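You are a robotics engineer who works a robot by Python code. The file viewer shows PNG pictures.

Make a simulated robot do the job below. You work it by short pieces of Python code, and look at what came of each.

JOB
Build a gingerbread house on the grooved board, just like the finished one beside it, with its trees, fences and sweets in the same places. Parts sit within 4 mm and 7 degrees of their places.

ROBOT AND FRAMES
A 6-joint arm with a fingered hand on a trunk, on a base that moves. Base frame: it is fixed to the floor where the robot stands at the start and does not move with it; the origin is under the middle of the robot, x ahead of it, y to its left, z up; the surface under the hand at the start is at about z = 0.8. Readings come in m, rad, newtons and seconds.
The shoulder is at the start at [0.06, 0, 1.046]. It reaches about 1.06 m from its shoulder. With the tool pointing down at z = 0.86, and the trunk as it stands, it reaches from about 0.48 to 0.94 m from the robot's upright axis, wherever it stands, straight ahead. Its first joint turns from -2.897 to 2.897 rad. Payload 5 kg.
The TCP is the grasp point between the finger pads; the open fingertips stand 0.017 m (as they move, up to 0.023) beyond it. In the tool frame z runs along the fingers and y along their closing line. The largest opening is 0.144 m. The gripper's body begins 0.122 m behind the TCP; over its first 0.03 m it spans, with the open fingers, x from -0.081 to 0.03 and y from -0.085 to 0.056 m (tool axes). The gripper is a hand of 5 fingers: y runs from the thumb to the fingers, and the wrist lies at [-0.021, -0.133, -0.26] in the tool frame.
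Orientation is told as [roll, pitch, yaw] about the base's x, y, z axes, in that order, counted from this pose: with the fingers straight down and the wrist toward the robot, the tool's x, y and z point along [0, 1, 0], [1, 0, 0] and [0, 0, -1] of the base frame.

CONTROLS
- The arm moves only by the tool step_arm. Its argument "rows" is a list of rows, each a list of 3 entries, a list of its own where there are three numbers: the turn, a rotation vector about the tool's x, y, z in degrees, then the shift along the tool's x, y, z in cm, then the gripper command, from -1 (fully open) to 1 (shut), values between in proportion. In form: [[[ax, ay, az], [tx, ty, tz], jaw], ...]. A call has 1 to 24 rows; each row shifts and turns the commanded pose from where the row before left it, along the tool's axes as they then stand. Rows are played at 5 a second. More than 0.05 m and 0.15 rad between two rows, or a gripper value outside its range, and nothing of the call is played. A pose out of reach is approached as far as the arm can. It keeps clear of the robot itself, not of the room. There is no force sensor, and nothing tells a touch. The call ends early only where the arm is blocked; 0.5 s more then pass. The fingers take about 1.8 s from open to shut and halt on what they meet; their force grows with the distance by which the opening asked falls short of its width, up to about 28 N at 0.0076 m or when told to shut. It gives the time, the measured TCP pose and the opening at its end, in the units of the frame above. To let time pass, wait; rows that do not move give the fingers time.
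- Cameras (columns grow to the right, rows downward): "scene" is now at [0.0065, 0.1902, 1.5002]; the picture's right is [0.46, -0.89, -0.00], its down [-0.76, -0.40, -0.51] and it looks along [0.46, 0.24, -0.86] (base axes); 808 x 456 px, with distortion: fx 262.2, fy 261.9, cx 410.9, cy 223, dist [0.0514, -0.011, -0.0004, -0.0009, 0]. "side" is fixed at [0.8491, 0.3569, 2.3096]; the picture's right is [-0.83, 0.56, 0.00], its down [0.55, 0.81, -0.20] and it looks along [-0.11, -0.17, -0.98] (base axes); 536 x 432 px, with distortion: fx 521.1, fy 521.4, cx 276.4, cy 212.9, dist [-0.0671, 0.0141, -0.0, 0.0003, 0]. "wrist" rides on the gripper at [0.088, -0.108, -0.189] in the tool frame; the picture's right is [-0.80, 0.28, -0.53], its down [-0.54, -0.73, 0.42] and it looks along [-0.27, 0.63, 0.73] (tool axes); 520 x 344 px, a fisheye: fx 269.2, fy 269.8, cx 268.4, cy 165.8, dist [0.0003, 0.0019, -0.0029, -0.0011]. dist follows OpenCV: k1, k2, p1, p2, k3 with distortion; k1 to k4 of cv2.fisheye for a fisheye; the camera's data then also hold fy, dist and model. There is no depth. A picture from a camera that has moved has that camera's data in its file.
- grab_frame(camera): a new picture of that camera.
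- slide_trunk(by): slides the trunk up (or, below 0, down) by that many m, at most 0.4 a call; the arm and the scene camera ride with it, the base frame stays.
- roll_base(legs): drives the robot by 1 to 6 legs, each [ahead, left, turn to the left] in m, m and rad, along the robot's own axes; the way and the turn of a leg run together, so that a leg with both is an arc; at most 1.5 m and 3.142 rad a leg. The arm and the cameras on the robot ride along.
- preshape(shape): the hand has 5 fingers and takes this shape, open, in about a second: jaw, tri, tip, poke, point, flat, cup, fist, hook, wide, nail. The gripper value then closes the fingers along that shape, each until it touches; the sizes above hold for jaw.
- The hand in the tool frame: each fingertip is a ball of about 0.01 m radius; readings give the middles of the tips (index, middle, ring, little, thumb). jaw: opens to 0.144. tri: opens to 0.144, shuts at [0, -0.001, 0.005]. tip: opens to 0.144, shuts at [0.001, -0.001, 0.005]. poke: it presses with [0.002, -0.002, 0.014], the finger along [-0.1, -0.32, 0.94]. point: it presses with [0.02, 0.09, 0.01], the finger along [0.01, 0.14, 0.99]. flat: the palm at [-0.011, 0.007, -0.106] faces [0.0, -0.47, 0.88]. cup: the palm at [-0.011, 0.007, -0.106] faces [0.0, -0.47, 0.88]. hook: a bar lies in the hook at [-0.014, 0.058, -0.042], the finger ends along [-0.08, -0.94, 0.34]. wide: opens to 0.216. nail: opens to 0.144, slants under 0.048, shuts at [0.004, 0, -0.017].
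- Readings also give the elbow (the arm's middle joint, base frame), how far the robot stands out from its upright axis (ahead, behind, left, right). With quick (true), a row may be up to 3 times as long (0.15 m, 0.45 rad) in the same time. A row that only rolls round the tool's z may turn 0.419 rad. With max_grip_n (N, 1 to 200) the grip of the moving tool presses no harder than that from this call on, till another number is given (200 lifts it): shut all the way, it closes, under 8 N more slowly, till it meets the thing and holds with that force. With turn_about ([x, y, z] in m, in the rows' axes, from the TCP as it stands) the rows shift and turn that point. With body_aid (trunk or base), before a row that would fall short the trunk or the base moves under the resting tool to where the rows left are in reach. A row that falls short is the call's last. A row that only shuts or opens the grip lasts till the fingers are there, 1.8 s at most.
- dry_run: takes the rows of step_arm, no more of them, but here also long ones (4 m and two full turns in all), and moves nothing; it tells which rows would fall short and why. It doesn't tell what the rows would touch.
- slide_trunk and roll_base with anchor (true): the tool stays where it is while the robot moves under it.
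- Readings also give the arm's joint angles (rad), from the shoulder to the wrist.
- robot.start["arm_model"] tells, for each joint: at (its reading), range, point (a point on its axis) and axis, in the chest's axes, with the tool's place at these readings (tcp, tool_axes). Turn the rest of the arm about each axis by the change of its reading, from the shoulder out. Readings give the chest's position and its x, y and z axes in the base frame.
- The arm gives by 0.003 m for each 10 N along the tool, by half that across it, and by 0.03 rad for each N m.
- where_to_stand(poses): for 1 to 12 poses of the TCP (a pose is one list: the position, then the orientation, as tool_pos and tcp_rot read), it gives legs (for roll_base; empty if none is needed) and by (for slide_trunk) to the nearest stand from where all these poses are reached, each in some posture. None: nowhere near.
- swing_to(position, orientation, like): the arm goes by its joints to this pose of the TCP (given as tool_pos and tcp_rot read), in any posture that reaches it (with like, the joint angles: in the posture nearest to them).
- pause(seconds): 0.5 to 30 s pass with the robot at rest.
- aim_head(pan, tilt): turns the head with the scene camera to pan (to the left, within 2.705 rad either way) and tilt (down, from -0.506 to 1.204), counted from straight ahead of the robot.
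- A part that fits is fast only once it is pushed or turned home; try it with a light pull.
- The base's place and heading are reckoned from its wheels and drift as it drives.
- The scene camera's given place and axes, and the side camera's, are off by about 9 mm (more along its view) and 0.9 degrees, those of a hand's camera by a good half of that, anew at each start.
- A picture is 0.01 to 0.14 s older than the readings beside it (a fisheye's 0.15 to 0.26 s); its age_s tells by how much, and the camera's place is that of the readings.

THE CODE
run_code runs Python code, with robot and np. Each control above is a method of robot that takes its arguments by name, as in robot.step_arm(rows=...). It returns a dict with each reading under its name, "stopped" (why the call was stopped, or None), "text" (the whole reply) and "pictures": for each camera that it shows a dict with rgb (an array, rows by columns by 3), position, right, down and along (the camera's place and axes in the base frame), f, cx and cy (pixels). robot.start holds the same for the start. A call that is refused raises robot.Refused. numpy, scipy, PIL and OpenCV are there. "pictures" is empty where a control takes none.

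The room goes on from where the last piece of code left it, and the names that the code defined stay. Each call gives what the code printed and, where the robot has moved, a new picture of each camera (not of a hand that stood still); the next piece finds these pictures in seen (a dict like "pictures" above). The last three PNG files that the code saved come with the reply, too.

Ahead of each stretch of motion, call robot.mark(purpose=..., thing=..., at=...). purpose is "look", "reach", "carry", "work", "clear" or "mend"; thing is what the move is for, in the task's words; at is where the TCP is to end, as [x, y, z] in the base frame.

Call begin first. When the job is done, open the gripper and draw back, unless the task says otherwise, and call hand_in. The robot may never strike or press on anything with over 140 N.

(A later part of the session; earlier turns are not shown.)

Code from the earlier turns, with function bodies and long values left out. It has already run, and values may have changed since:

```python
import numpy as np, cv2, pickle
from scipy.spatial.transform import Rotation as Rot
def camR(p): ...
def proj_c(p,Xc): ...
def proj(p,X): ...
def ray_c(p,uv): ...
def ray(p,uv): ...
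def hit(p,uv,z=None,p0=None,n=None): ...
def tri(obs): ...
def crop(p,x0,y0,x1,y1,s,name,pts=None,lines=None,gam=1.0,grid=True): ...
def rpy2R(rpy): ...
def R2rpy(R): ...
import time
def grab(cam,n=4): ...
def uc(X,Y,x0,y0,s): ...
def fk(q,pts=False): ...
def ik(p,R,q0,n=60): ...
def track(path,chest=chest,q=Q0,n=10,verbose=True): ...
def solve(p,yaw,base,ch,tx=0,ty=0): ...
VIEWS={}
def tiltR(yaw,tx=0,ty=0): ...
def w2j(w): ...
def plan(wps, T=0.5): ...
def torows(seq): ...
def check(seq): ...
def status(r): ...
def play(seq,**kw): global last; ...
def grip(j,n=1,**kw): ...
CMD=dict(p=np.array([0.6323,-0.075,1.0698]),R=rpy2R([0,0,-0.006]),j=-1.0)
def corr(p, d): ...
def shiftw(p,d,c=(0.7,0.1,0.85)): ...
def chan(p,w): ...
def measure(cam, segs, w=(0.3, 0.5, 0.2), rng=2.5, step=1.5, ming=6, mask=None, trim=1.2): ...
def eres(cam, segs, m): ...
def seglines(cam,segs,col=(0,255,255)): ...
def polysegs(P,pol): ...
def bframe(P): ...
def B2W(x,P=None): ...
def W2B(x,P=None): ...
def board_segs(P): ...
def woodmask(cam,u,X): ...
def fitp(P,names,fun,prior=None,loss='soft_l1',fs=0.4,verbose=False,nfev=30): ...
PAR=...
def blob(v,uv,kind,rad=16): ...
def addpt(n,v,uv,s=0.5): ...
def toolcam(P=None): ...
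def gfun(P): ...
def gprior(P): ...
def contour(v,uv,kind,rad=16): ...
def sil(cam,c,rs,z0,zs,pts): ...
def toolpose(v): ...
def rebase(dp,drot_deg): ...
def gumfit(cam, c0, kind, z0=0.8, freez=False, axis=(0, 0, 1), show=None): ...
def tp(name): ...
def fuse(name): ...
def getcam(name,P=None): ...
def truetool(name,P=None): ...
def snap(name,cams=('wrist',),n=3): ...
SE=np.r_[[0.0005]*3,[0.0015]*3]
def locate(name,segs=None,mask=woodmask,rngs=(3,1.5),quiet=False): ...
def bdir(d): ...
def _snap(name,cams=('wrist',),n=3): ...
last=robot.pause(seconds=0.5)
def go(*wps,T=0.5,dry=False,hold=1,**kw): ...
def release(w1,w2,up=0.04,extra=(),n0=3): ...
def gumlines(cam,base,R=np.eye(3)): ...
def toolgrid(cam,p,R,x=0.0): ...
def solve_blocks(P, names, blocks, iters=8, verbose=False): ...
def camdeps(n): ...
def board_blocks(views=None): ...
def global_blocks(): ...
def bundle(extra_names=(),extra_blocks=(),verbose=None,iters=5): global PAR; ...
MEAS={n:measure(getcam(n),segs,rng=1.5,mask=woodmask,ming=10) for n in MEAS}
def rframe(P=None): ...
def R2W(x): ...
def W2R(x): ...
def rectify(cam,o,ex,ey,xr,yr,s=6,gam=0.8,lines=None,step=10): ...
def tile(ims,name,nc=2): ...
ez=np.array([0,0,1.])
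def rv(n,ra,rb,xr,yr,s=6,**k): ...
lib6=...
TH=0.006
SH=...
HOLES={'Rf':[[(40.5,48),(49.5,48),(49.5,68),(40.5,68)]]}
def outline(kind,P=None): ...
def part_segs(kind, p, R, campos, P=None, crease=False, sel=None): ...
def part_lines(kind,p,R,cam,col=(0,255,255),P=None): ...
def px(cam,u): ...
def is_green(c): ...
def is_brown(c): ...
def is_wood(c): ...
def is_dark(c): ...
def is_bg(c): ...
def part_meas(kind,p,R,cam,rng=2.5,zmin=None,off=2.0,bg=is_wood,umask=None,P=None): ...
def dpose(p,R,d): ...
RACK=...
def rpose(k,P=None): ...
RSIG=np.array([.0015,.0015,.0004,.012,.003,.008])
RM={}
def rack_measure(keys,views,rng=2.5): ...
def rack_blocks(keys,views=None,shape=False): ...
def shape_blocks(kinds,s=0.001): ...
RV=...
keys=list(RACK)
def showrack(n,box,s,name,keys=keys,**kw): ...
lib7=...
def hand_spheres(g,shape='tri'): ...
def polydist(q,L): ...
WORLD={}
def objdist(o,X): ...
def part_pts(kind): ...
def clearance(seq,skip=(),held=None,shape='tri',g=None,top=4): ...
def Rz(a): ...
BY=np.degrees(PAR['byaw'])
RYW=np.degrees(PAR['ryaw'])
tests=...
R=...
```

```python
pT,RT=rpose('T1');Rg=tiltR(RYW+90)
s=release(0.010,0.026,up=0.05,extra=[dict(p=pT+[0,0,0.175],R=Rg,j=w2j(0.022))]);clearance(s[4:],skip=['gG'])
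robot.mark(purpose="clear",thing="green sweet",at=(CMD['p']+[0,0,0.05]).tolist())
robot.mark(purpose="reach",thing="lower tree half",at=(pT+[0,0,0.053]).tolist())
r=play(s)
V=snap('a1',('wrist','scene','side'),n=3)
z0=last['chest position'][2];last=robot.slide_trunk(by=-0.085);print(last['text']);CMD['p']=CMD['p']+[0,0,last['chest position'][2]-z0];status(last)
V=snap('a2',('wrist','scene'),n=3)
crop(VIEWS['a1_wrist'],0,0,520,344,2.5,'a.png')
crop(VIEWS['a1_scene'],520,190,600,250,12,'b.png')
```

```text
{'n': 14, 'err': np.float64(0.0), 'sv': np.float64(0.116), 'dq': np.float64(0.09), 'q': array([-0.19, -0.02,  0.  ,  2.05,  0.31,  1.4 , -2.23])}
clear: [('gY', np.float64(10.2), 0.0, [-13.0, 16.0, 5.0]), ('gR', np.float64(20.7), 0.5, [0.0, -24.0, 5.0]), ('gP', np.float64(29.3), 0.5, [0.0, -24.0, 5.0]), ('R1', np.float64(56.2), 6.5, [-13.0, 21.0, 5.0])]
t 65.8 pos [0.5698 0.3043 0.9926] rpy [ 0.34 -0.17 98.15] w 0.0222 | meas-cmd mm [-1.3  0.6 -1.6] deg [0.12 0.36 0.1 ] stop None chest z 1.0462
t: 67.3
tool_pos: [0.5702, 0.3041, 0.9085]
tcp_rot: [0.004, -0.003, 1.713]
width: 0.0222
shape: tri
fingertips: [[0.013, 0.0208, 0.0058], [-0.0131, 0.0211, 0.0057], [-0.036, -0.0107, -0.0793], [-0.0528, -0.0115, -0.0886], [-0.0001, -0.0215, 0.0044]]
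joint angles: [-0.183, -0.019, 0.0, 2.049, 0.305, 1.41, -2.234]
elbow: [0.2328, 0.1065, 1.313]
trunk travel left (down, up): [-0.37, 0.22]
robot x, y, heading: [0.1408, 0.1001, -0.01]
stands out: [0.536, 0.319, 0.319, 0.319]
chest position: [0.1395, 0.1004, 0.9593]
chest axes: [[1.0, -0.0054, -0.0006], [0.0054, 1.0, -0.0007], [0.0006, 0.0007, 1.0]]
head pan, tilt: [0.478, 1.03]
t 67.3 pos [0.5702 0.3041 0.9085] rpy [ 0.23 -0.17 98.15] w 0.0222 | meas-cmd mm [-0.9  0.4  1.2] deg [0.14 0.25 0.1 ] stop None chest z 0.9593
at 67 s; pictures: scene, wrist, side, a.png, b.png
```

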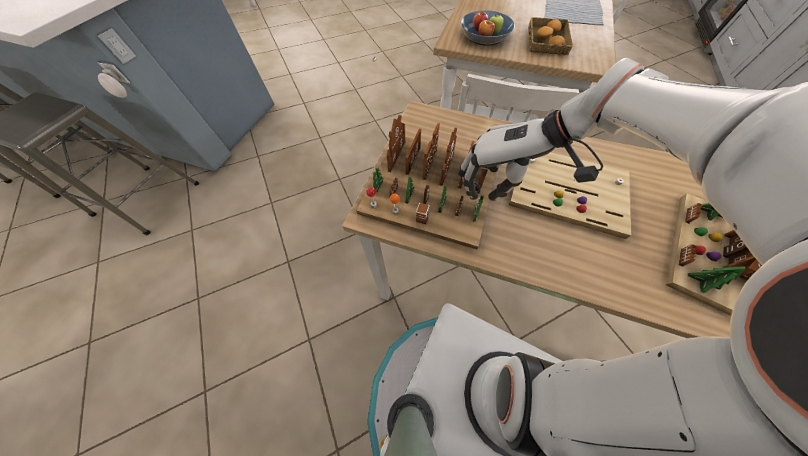

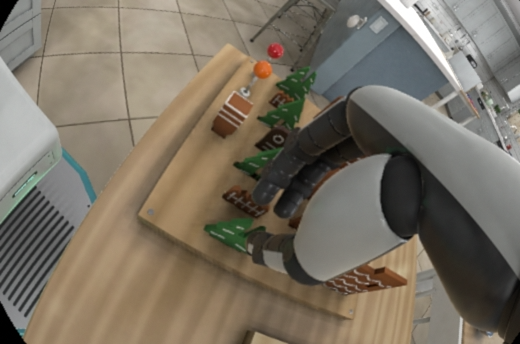

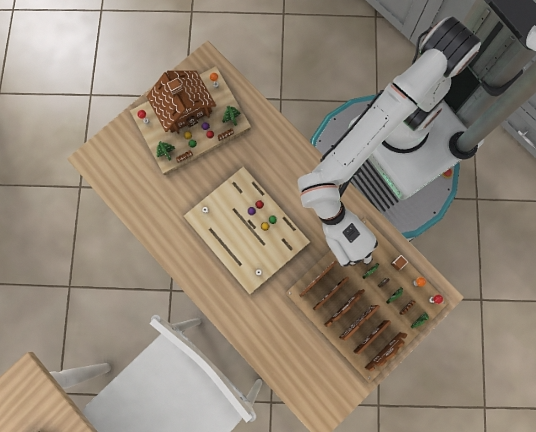

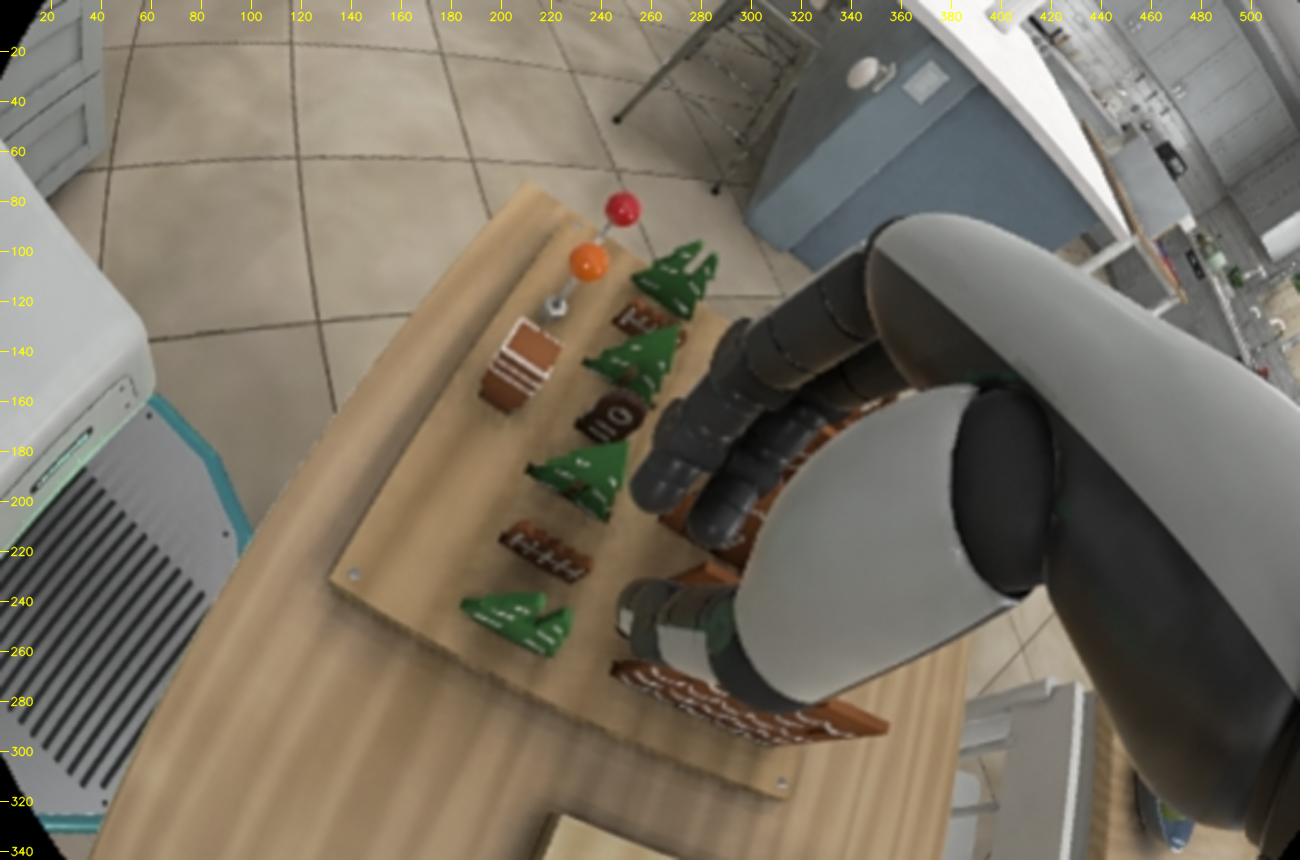

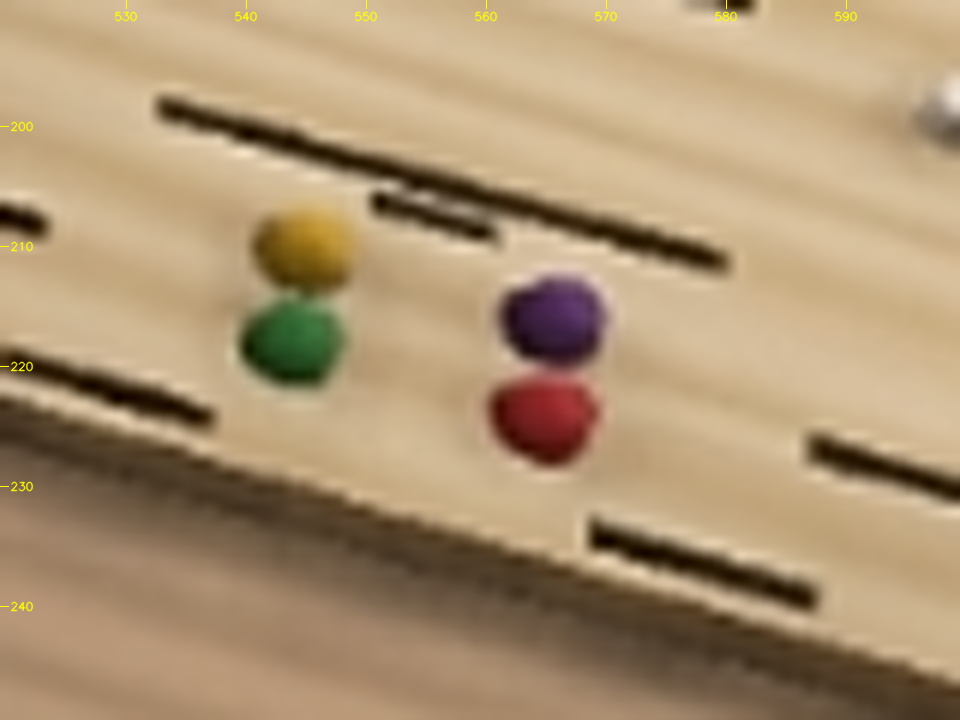

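```python
PAR.update(rk=np.array([-0.010,-0.010,0.310,0.0]))
def rk_segs(P):
    o,R=rframe(P);a0,b0,a1,z=P['rk'];f=lambda a,b:o+R@np.array([a,b,z])
    return [(f(a0,b0),f(a1,b0),f((a0+a1)/2,b0-.005),-1),(f(a0,b0),f(a0,.32),f(a0-.005,.155),-1)]
RKM={}
def rk_measure(views,rng=2):
    for n in views:
        c=getcam(n);segs=rk_segs(PAR);cp=W2R(c['position'])
        if cp[1]>-0.03: segs[0]=segs[0][:3]+(None,)
        if cp[0]>-0.03: segs[1]=segs[1][:3]+(None,)
        m=measure(c,segs,rng=rng,step=4,ming=10,mask=woodmask)
        if len(m['i'])>5: RKM[n]=m
def rk_blocks(views=None):
    return [(camdeps(n)+['rk','ryaw'],lambda P,n=n,m=m:(eres(getcam(n,P),rk_segs(P),m)+P['bias']*100)/0.6,0.7) for n,m in RKM.items() if views is None or n in views]
INRACK=list(RACK)
def rlocate(name,keys=None,free=(),rngs=(2.5,1.5),quiet=False):
    global PAR
    keys=INRACK if keys is None else keys;k='e_'+name;PAR.setdefault(k,np.zeros(6))
    for rng in rngs:
        rack_measure(keys,[name],rng);rk_measure([name],rng)
        PAR=solve_blocks(PAR,[k],rack_blocks(keys,[name])+rk_blocks([name])+[([k],lambda P:P[k]/SE,None)])
    p,R=truetool(name);cm=VIEWS[name].get('cmd',CMD)
    if not quiet: print(name,{kk:len(m['i']) for (kk,n),m in RM.items() if n==name},(PAR[k]*1000).round(1),'true-cmd',((p-cm['p'])*1000).round(1),np.degrees(Rot.from_matrix(R@cm['R'].T).as_rotvec()).round(2))
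rk_measure([n for n in RV if 'side' not in n]);PAR=solve_blocks(PAR,['rk'],rk_blocks()+[(['rk'],lambda P:(P['rk']-[-.01,-.01,.31,0])/[.003,.003,.003,.0003],None)],verbose=True)
rlocate('a1_wrist');rlocate('a2_wrist')
rack_measure(INRACK,['a1_scene','a2_scene'],2)
for n in ['a1_scene','a2_scene']: PAR['e_'+n]=np.zeros(6);MEAS[n]=measure(getcam(n),board_segs(PAR),rng=2,mask=woodmask,ming=10)
keys=INRACK
def fullbundle(shapes=(),verbose=None,iters=3):
    bundle(extra_names=['r_'+k for k in RACK]+['ryaw','rk']+['sh_'+k for k in shapes],extra_blocks=rack_blocks(list(RACK))+rk_blocks()+shape_blocks(shapes)+[(['rk'],lambda P:(P['rk']-[-.01,-.01,.31,0])/[.003,.003,.003,.0003],None)],iters=iters,verbose=verbose)
fullbundle(verbose=['r_T1','r_F1','r_T2','r_Dr','r_T3','r_F2','r_T4','ryaw','dwrist','bz','e_a1_wrist','e_a2_wrist'])
print(truetool('a2_wrist')[0]-CMD['p'])
showrack('a2_wrist',(190,55,330,260),5,'a.png',['T1','F1','T2','Dr','T3','F2','T4'])
```

```text
rk [ -9.83 -10.02 310.    -0.92] +- [0.21 0.29 3.   0.21]
a1_wrist {'T1': 31, 'F1': 19, 'T2': 32, 'Dr': 17, 'T3': 28, 'T4': 58, 'R1': 47} [ 0.6 -1.  -0.2 -0.3 -0.3  0. ] true-cmd [ 0.4 -0.5 -1.9] [0.16 0.29 0.13]
a2_wrist {'T1': 28, 'F1': 16, 'T2': 12, 'Dr': 15, 'T3': 38, 'T4': 19, 'R1': 70} [ 0.4 -1.1 -1.  -0.3  1.3  2.3] true-cmd [ 0.3 -0.5 -0. ] [0.1  0.29 0.25]
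  r_T1 [-0.05 -0.32  0.19  0.53 -2.69 -4.21] +- [0.27 0.33 0.21 4.88 2.2  5.58]
  r_F1 [-0.08 -0.11 -0.5   1.69 -0.08  1.64] +- [ 0.33  0.45  0.35 11.06  2.97  6.8 ]
  r_T2 [-0.    0.02 -0.31 -6.51 -1.38 -0.09] +- [0.28 0.4  0.25 6.92 2.72 6.72]
  r_Dr [ 0.35  0.22 -0.04 -1.52 -0.37 -0.82] +- [0.34 0.51 0.39 9.98 2.95 7.58]
  r_T3 [-0.15  0.27 -0.13  0.22  1.07 -0.41] +- [0.33 0.47 0.3  7.69 2.75 7.08]
  r_F2 [-1.91 -0.96 -0.14  3.58 -0.14  0.62] +- [ 0.79  0.52  0.39 11.35  2.99  7.19]
  r_T4 [-0.03  0.21 -0.05 -0.81 -0.02  1.99] +- [0.4  0.57 0.34 8.55 2.78 7.18]
  ryaw [140.77] +- [1.21]
  dwrist [ -1.06   1.73   5.62 -11.    -3.16   0.73] +- [0.25 0.26 0.23 0.66 0.64 0.75]
  bz [819.85] +- [0.21]
  e_a1_wrist [ 0.51 -0.6  -0.41 -0.22 -0.13 -0.14] +- [0.31 0.28 0.37 1.2  1.27 0.88]
  e_a2_wrist [ 0.16 -0.71 -0.88 -0.16  1.48  1.6 ] +- [0.28 0.25 0.31 1.26 1.23 0.82]
[ 0.0001 -0.0002  0.0001]
at 67 s; pictures: a.png
```

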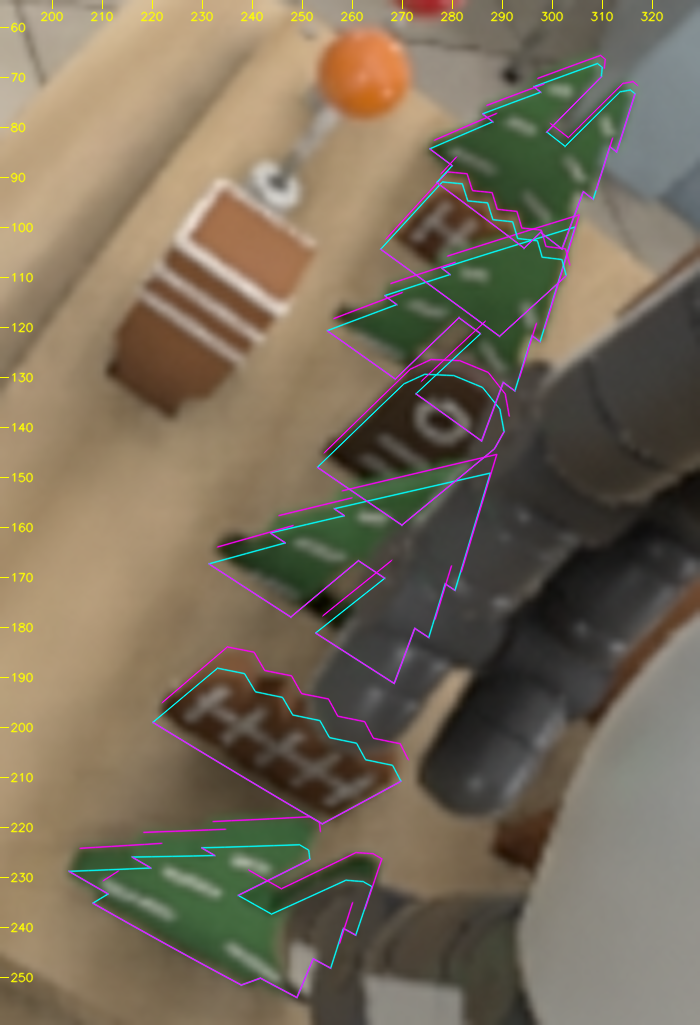

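```python
pT,RT=rpose('T1');Rg=tiltR(RYW+90);pg=pT+[0,0,0.053]
r=go(dict(p=pg,R=Rg,v=0.06,j=w2j(0.018)),hold=0)
r=grip(1.0,max_grip_n=12);print(r['fingertips'])
V=snap('a3',n=2);rlocate('a3_wrist',keys=[k for k in INRACK if k!='T1'])
showrack('a3_wrist',(200,170,320,270),9,'a.png',['T1'])
```

```text
t 68.9 pos [0.57   0.3046 0.8739] rpy [ 0.34 -0.17 98.15] w 0.0185 | meas-cmd mm [-1.   0.6  1.3] deg [0.12 0.36 0.1 ] stop None chest z 0.9593
t 70.0 pos [0.57   0.3046 0.874 ] rpy [ 0.34 -0.17 98.15] w 0.0 | meas-cmd mm [-1.   0.6  1.4] deg [0.12 0.36 0.1 ] stop None chest z 0.9593
[[0.0124, 0.007, 0.006], [-0.0137, 0.0092, 0.0057], [-0.0353, -0.0095, -0.0788], [-0.0509, -0.0112, -0.0885], [0.0001, -0.0105, 0.0038]]
a3_wrist {'F1': 16, 'T2': 19, 'Dr': 21, 'T3': 45, 'F2': 7, 'T4': 6, 'R1': 68, 'S1': 13} [ 0.6 -0.7 -0.8 -0.   0.7  1.3] true-cmd [-0.2 -0.6  0.2] [0.12 0.35 0.19]
at 70 s; pictures: scene, wrist, side, a.png
```

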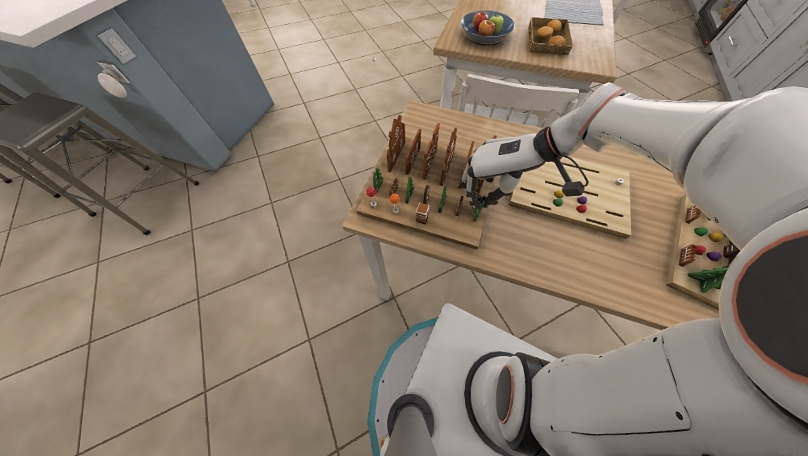

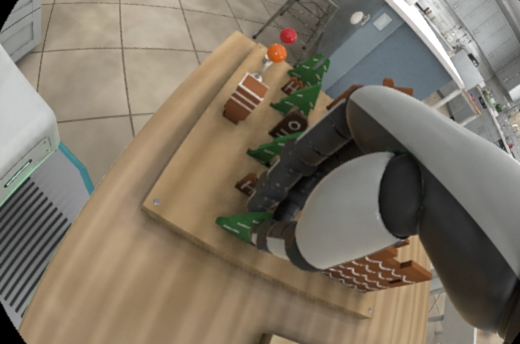

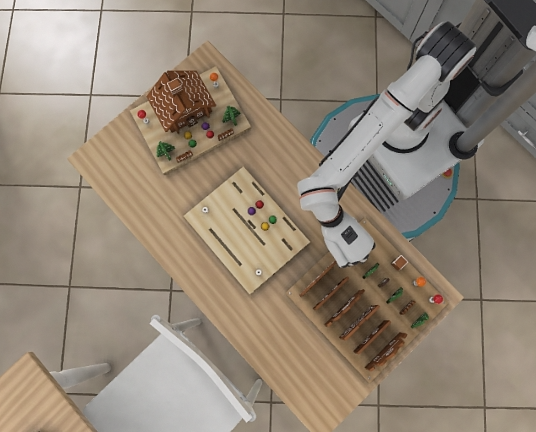

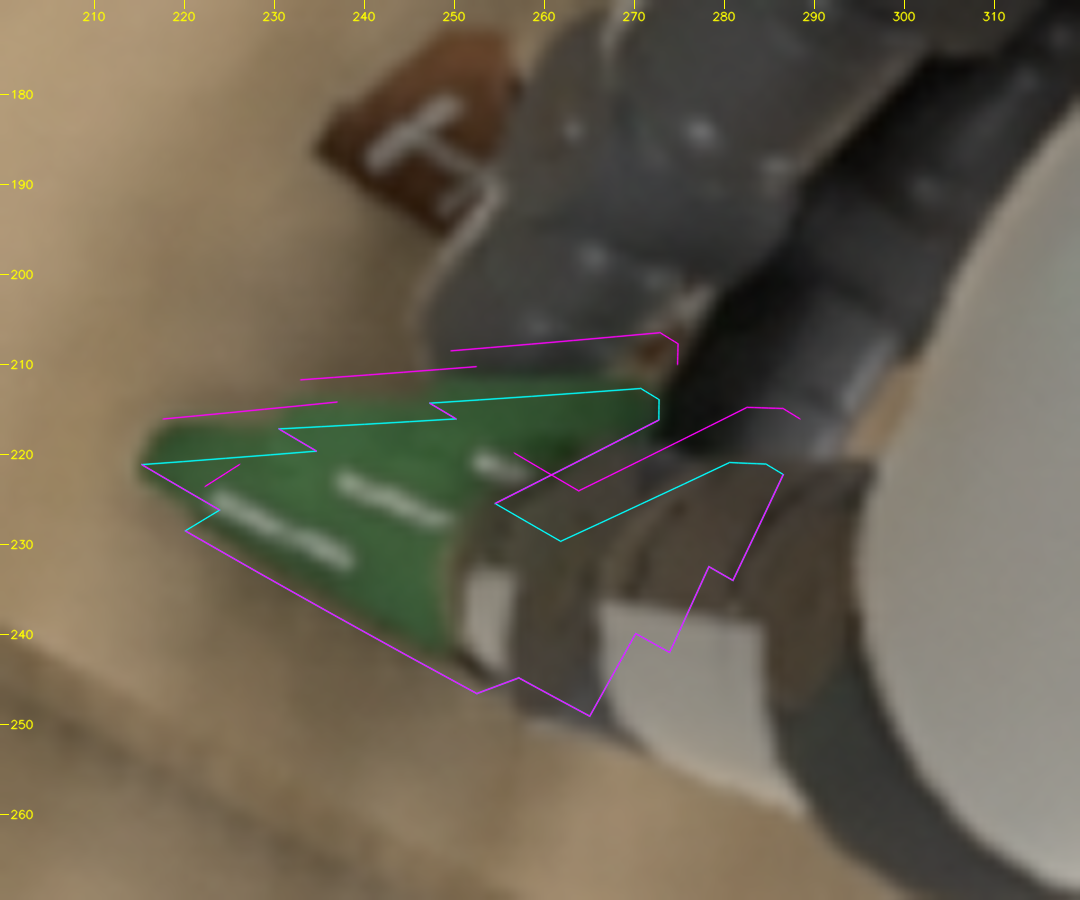

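```python
Rg=tiltR(BY);pt=B2W([-.112,-.05,0.053])
robot.mark(purpose="carry",thing="lower tree half",at=pt.tolist())
r=go(dict(p=CMD['p']+[0,0,0.025],v=0.05));print(r['fingertips'])
V=snap('a4',('wrist','scene'),n=3);rlocate('a4_wrist',keys=[k for k in INRACK if k!='T1'])
crop(V['wrist'],200,170,320,270,9,'a.png',gam=0.7)
crop(V['scene'],450,160,520,240,12,'b.png',gam=0.7)
```

```text
t 71.4 pos [0.57   0.3055 0.898 ] rpy [ 0.34 -0.17 98.15] w 0.0006 | meas-cmd mm [-1.   1.5  0.4] deg [0.12 0.36 0.1 ] stop None chest z 0.9593
[[0.0124, 0.007, 0.006], [-0.012, 0.0082, 0.0034], [-0.0356, -0.0072, -0.0941], [-0.0521, -0.0082, -0.0995], [0.0, -0.0085, 0.0034]]
a4_wrist {'F1': 18, 'T2': 19, 'Dr': 16, 'T3': 35, 'F2': 9, 'T4': 15, 'R1': 77, 'G2': 11} [ 0.1 -1.3 -1.2 -0.9  0.9  1.3] true-cmd [ 0.3 -0.3 -0.5] [0.04 0.37 0.2 ]
at 71 s; pictures: scene, wrist, side, a.png, b.png
```

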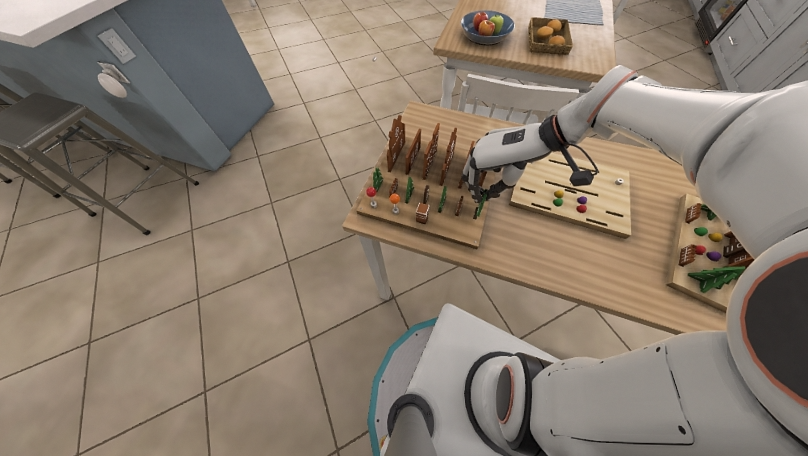

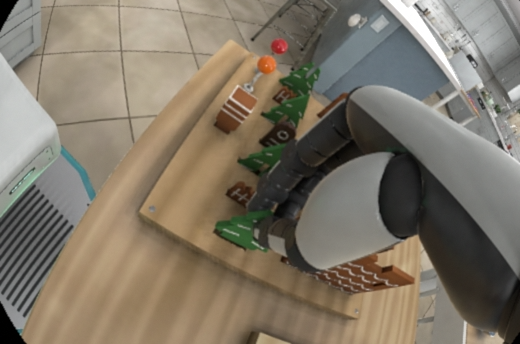

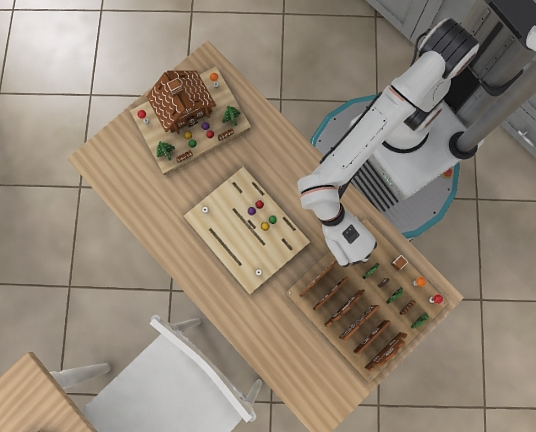

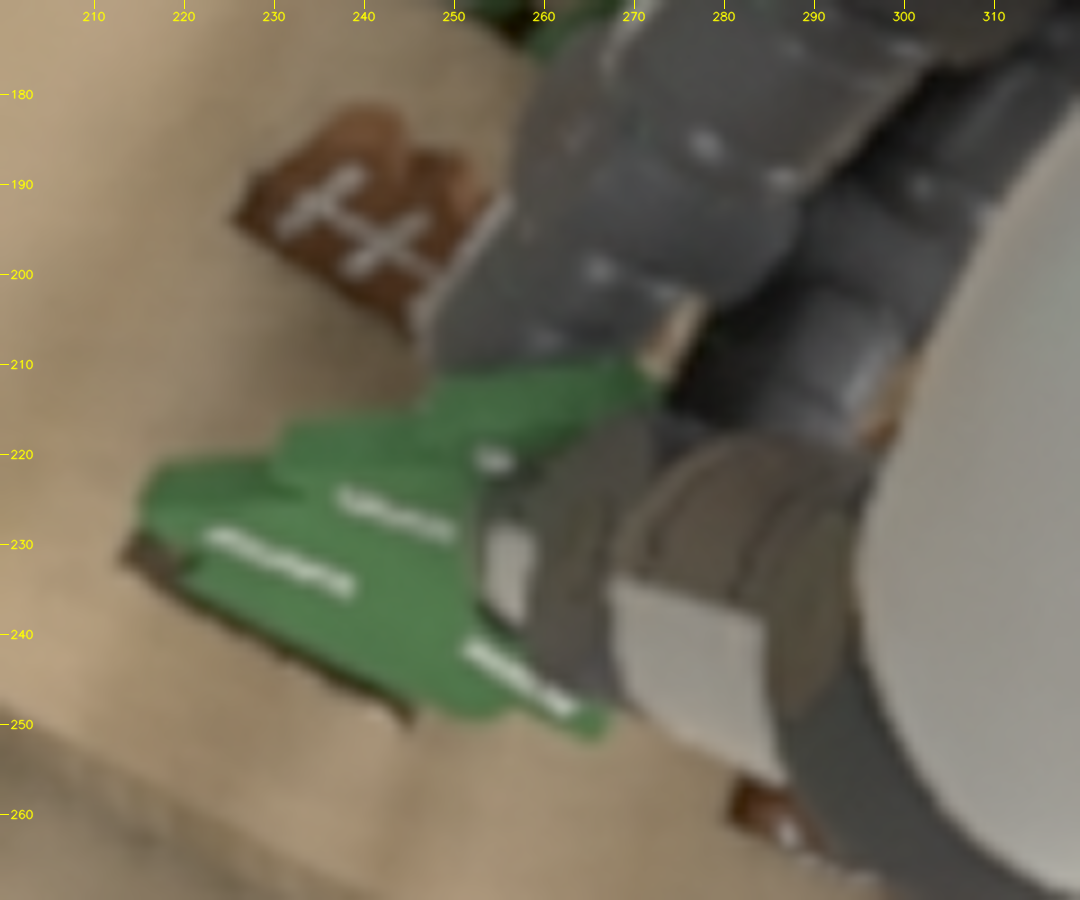

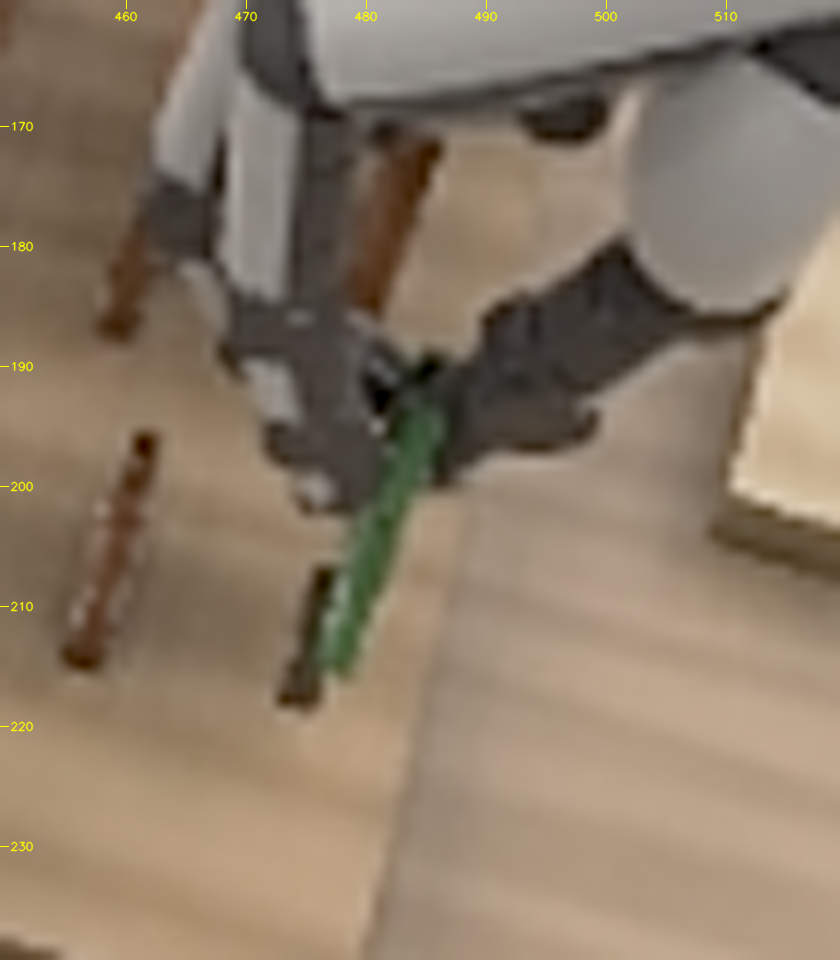

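```python
lib8=r'''
HSIG=np.array([.003,.003,.0015,.09,.05,.09])
HELD={}
def hpose(P=None):
    P=P or PAR;return dpose(HELD['p0'],HELD['R0'],P['h'])
def hworld(wn,P=None):
    p,R=truetool(wn,P);hp,hR=hpose(P);return p+R@hp,R@hR
def set_held(kind,p_w,R_w,wn=None,pivot=0.05):
    p,R=truetool(wn) if wn else (CMD['p'],CMD['R'])
    HELD.clear();HELD.update(kind=kind,p0=R.T@(p_w-p),R0=R.T@R_w,piv=np.array([0,0,pivot]));PAR['h']=np.zeros(6);HM.clear()
HM={}
def hprior(P,sig=None):
    d=P['h'];dp=d[:3]+Rot.from_rotvec(d[3:]).apply(HELD['piv'])-HELD['piv']
    return np.r_[dp,d[3:]]/(HSIG if sig is None else sig)
def hblocks(pairs):
    B=[]
    for n,wn in pairs:
        m=HM.get(n)
        if m is None: continue
        def f(P,n=n,wn=wn,m=m):
            c=getcam(n,P);return (eres(c,part_segs(HELD['kind'],*hworld(wn,P),c['position'],P,sel=m['sel']),m)-P['bias']*100)/0.5
        B.append((camdeps(n)+['h','e_'+wn,'sh_'+HELD['kind']],f,0.8))
    return B
def notpart(kind):
    isp=is_green if kind in 'AB' else (is_dark if kind=='D' else is_brown)
    return lambda c: not isp(c)
def hfit(pairs,pts=(),rngs=(2.5,1.5),sig=None,bg=is_bg,extra=(),names=(),umask=None,verbose=True):
    global PAR
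    PB=[(['h'],lambda P,n=n,wn=wn,X=X,uv=uv:(proj(getcam(n,P),hworld(wn,P)[0]+hworld(wn,P)[1]@(np.array(X)*1e-3))[0]-uv)/0.8,2.0) for n,wn,X,uv in pts]
    pr=[(['h'],lambda P:hprior(P,sig),None)]
    if PB: PAR=solve_blocks(PAR,['h'],[(a,b,None) for a,b,c in PB]+pr)
    for rng in rngs:
        for n,wn in pairs: HM[n]=part_meas(HELD['kind'],*hworld(wn),getcam(n),rng=rng if 'wrist' in n else min(rng,1.5),off=2.0 if 'wrist' in n else 1.3,bg=bg,umask=umask if 'wrist' in n else None)
        PAR=solve_blocks(PAR,['h']+list(names),hblocks(pairs)+PB+pr+list(extra))
    if verbose:
        print('h',(1000*hprior(PAR,np.ones(6))[:3]).round(1),np.degrees(PAR['h'][3:]).round(1),'sd',solve_blocks.sd['h'][:3].round(1),np.degrees(solve_blocks.sd['h'][3:]/1000).round(1),{n:(len(HM[n]['i']),np.median(abs(hblocks([(n,wn)])[0][1](PAR))*.5).round(2) if len(HM[n]['i']) else 0) for n,wn in pairs})
def hshow(n,wn,name,s=None,pad=14,extra=(),gam=0.7,box=None):
    c=getcam(n);L=part_lines(HELD['kind'],*hworld(wn),c);u=np.vstack([l[0] for l in L]);a=u.min(0)-pad;b=u.max(0)+pad
    if box: a,b=np.array(box[:2]),np.array(box[2:])
    s=s or max(2,int(1000/max(b-a)))
    return crop(c,a[0],a[1],b[0],b[1],s,name,lines=L+list(extra),pts=HM[n]['uv'] if n in HM and len(HM[n]['uv']) and hshow.pts else None,gam=gam)
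hshow.pts=False
'''
open('lib8.py','w').write(lib8); exec(lib8)
INRACK.remove('T1');del WORLD['T1']
set_held('A',*rpose('T1'),'a3_wrist',pivot=0.048)
hfit([('a4_wrist','a4_wrist'),('a4_scene','a4_wrist')],pts=[('a4_wrist','a4_wrist',X,uc(*q,200,170,9)) for X,q in [((-30,-3,0),(137,508)),((30,-3,0),(600,745)),((-8,3,68),(635,355))]])
hshow('a4_wrist','a4_wrist','a.png');hshow('a4_scene','a4_wrist','b.png',pad=10);print()
```

```text
h [-0.3 -4.   0.4] [-0.5 -2.2  0.6] sd [0.3 0.3 0.6] [0.4 0.5 0.4] {'a4_wrist': (31, np.float64(0.24)), 'a4_scene': (15, np.float64(0.1))}
at 71 s; pictures: a.png, b.png
```

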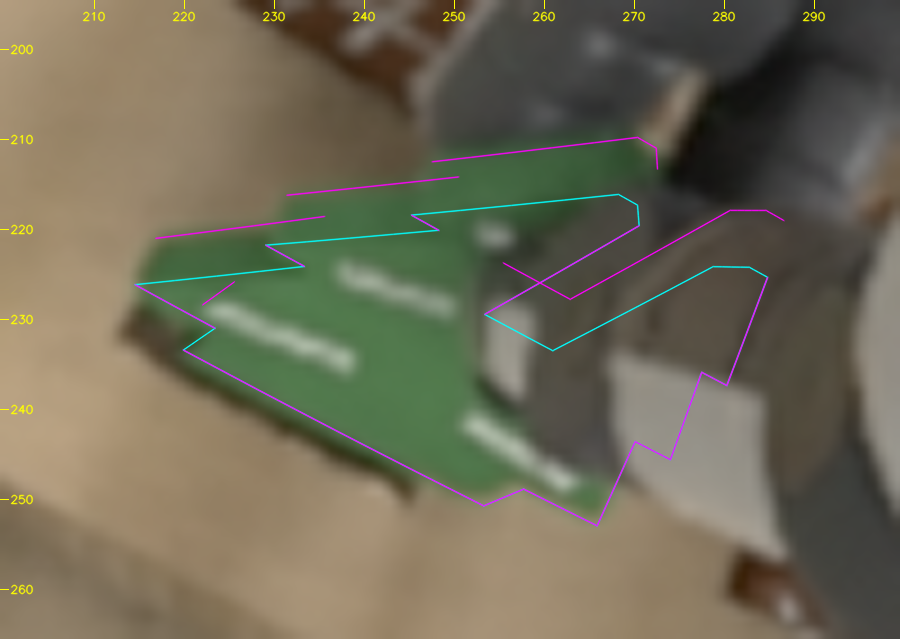

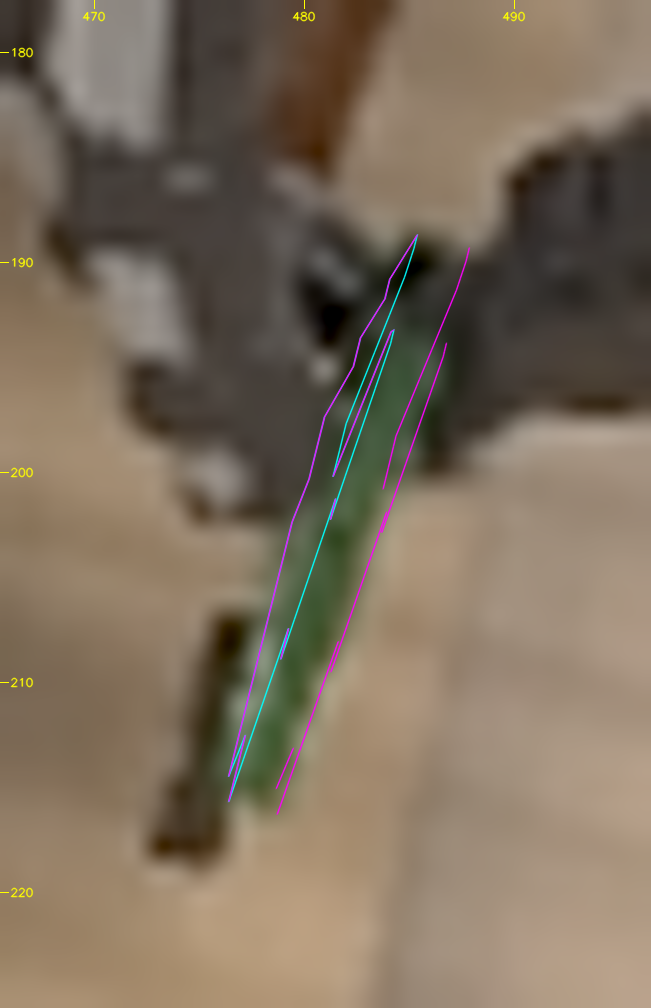

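```python
def tool_for(p_part,R_part):
    hp,hR=hpose();R=R_part@hR.T;return p_part-R@hp,R
def bpose(x,y,z=0,rot=0): return B2W([x,y,z]),bframe(PAR)[1]@Rz(rot)
def held(): return (HELD['kind'],*hpose())
def report(wn,tgt,pts):
    p,R=hworld(wn);pt,Rt=tgt;o=[(1000*Rt.T@(p+R@(np.array(X)*1e-3)-pt-Rt@(np.array(X)*1e-3))).round(1).tolist() for X in pts]
    print('offsets',o,'rot',np.degrees(Rot.from_matrix(Rt.T@R).as_rotvec()).round(1))
TGT=bpose(-PAR['xT'],PAR['yT'])
pt,Rt=tool_for(*TGT);print(pt,np.degrees(R2rpy(Rt)))
s=go(dict(p=CMD['p']+[0.005,-0.04,0.012],R=tiltR(88)),dict(p=[0.64,0.215,0.915],R=tiltR(45)),dict(p=pt+[0,0,0.035],R=Rt),dict(p=pt+[0,0,0.016],v=0.05),dry=True);clearance(s,held=held())
r=play(s);print(r['fingertips'])
V=snap('a5',('wrist','scene','side'),n=3);MEAS['a5_wrist']=locate('a5_wrist');print(truetool('a5_wrist')[0]-CMD['p'])
hfit([('a5_wrist','a5_wrist'),('a5_scene','a5_wrist'),('a5_side','a5_wrist')],sig=HSIG*[1,1,.5,1,1,1])
report('a5_wrist',TGT,[(-20,0,-10),(20,0,-10),(0,0,48)])
hshow.pts=True
hshow('a5_wrist','a5_wrist','a.png',extra=seglines(getcam('a5_wrist'),board_segs(PAR),(255,255,0)),pad=25);hshow('a5_scene','a5_wrist','b.png',pad=10);print()
```

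```text
[0.7125 0.199  0.8726] [ 2.6873 -0.6346  5.6006]
{'n': 17, 'err': np.float64(0.0), 'sv': np.float64(0.049), 'dq': np.float64(0.27), 'q': array([-0.14, -0.09,  0.  ,  2.17, -0.08,  0.46, -0.09])}
clear: [('R1', np.float64(35.4), 0.0, 'part'), ('gY', np.float64(40.8), 16.5, 'part'), ('gG', np.float64(41.4), 16.5, 'part'), ('F1', np.float64(46.8), 0.0, [12.0, 12.0, 5.0])]
t 75.2 pos [0.7134 0.1997 0.8888] rpy [ 2.64 -0.46  5.84] w 0.0006 | meas-cmd mm [0.9 0.7 0.2] deg [-0.07  0.17  0.24] stop None chest z 0.9593
[[0.0124, 0.007, 0.006], [-0.012, 0.0082, 0.0034], [-0.0356, -0.0072, -0.0941], [-0.0521, -0.0082, -0.0995], [0.0, -0.0085, 0.0034]]
a5_wrist 463 0.13 [ 0.4 -1.1 -1.   0.5  1.1  0.7]
[ 0.0017 -0.0008 -0.0003]
h [-0.6 -4.4  0.1] [-1.5 -0.8  1.8] sd [0.4 0.4 0.6] [0.4 0.7 0.6] {'a5_wrist': (37, np.float64(0.08)), 'a5_scene': (19, np.float64(0.22)), 'a5_side': (8, np.float64(0.55))}
offsets [[-0.7, -0.5, 16.0], [-0.7, 0.6, 15.0], [0.7, 1.2, 15.4]] rot [-1.1  1.4  1.6]
at 75 s; pictures: scene, wrist, side, a.png, b.png
```

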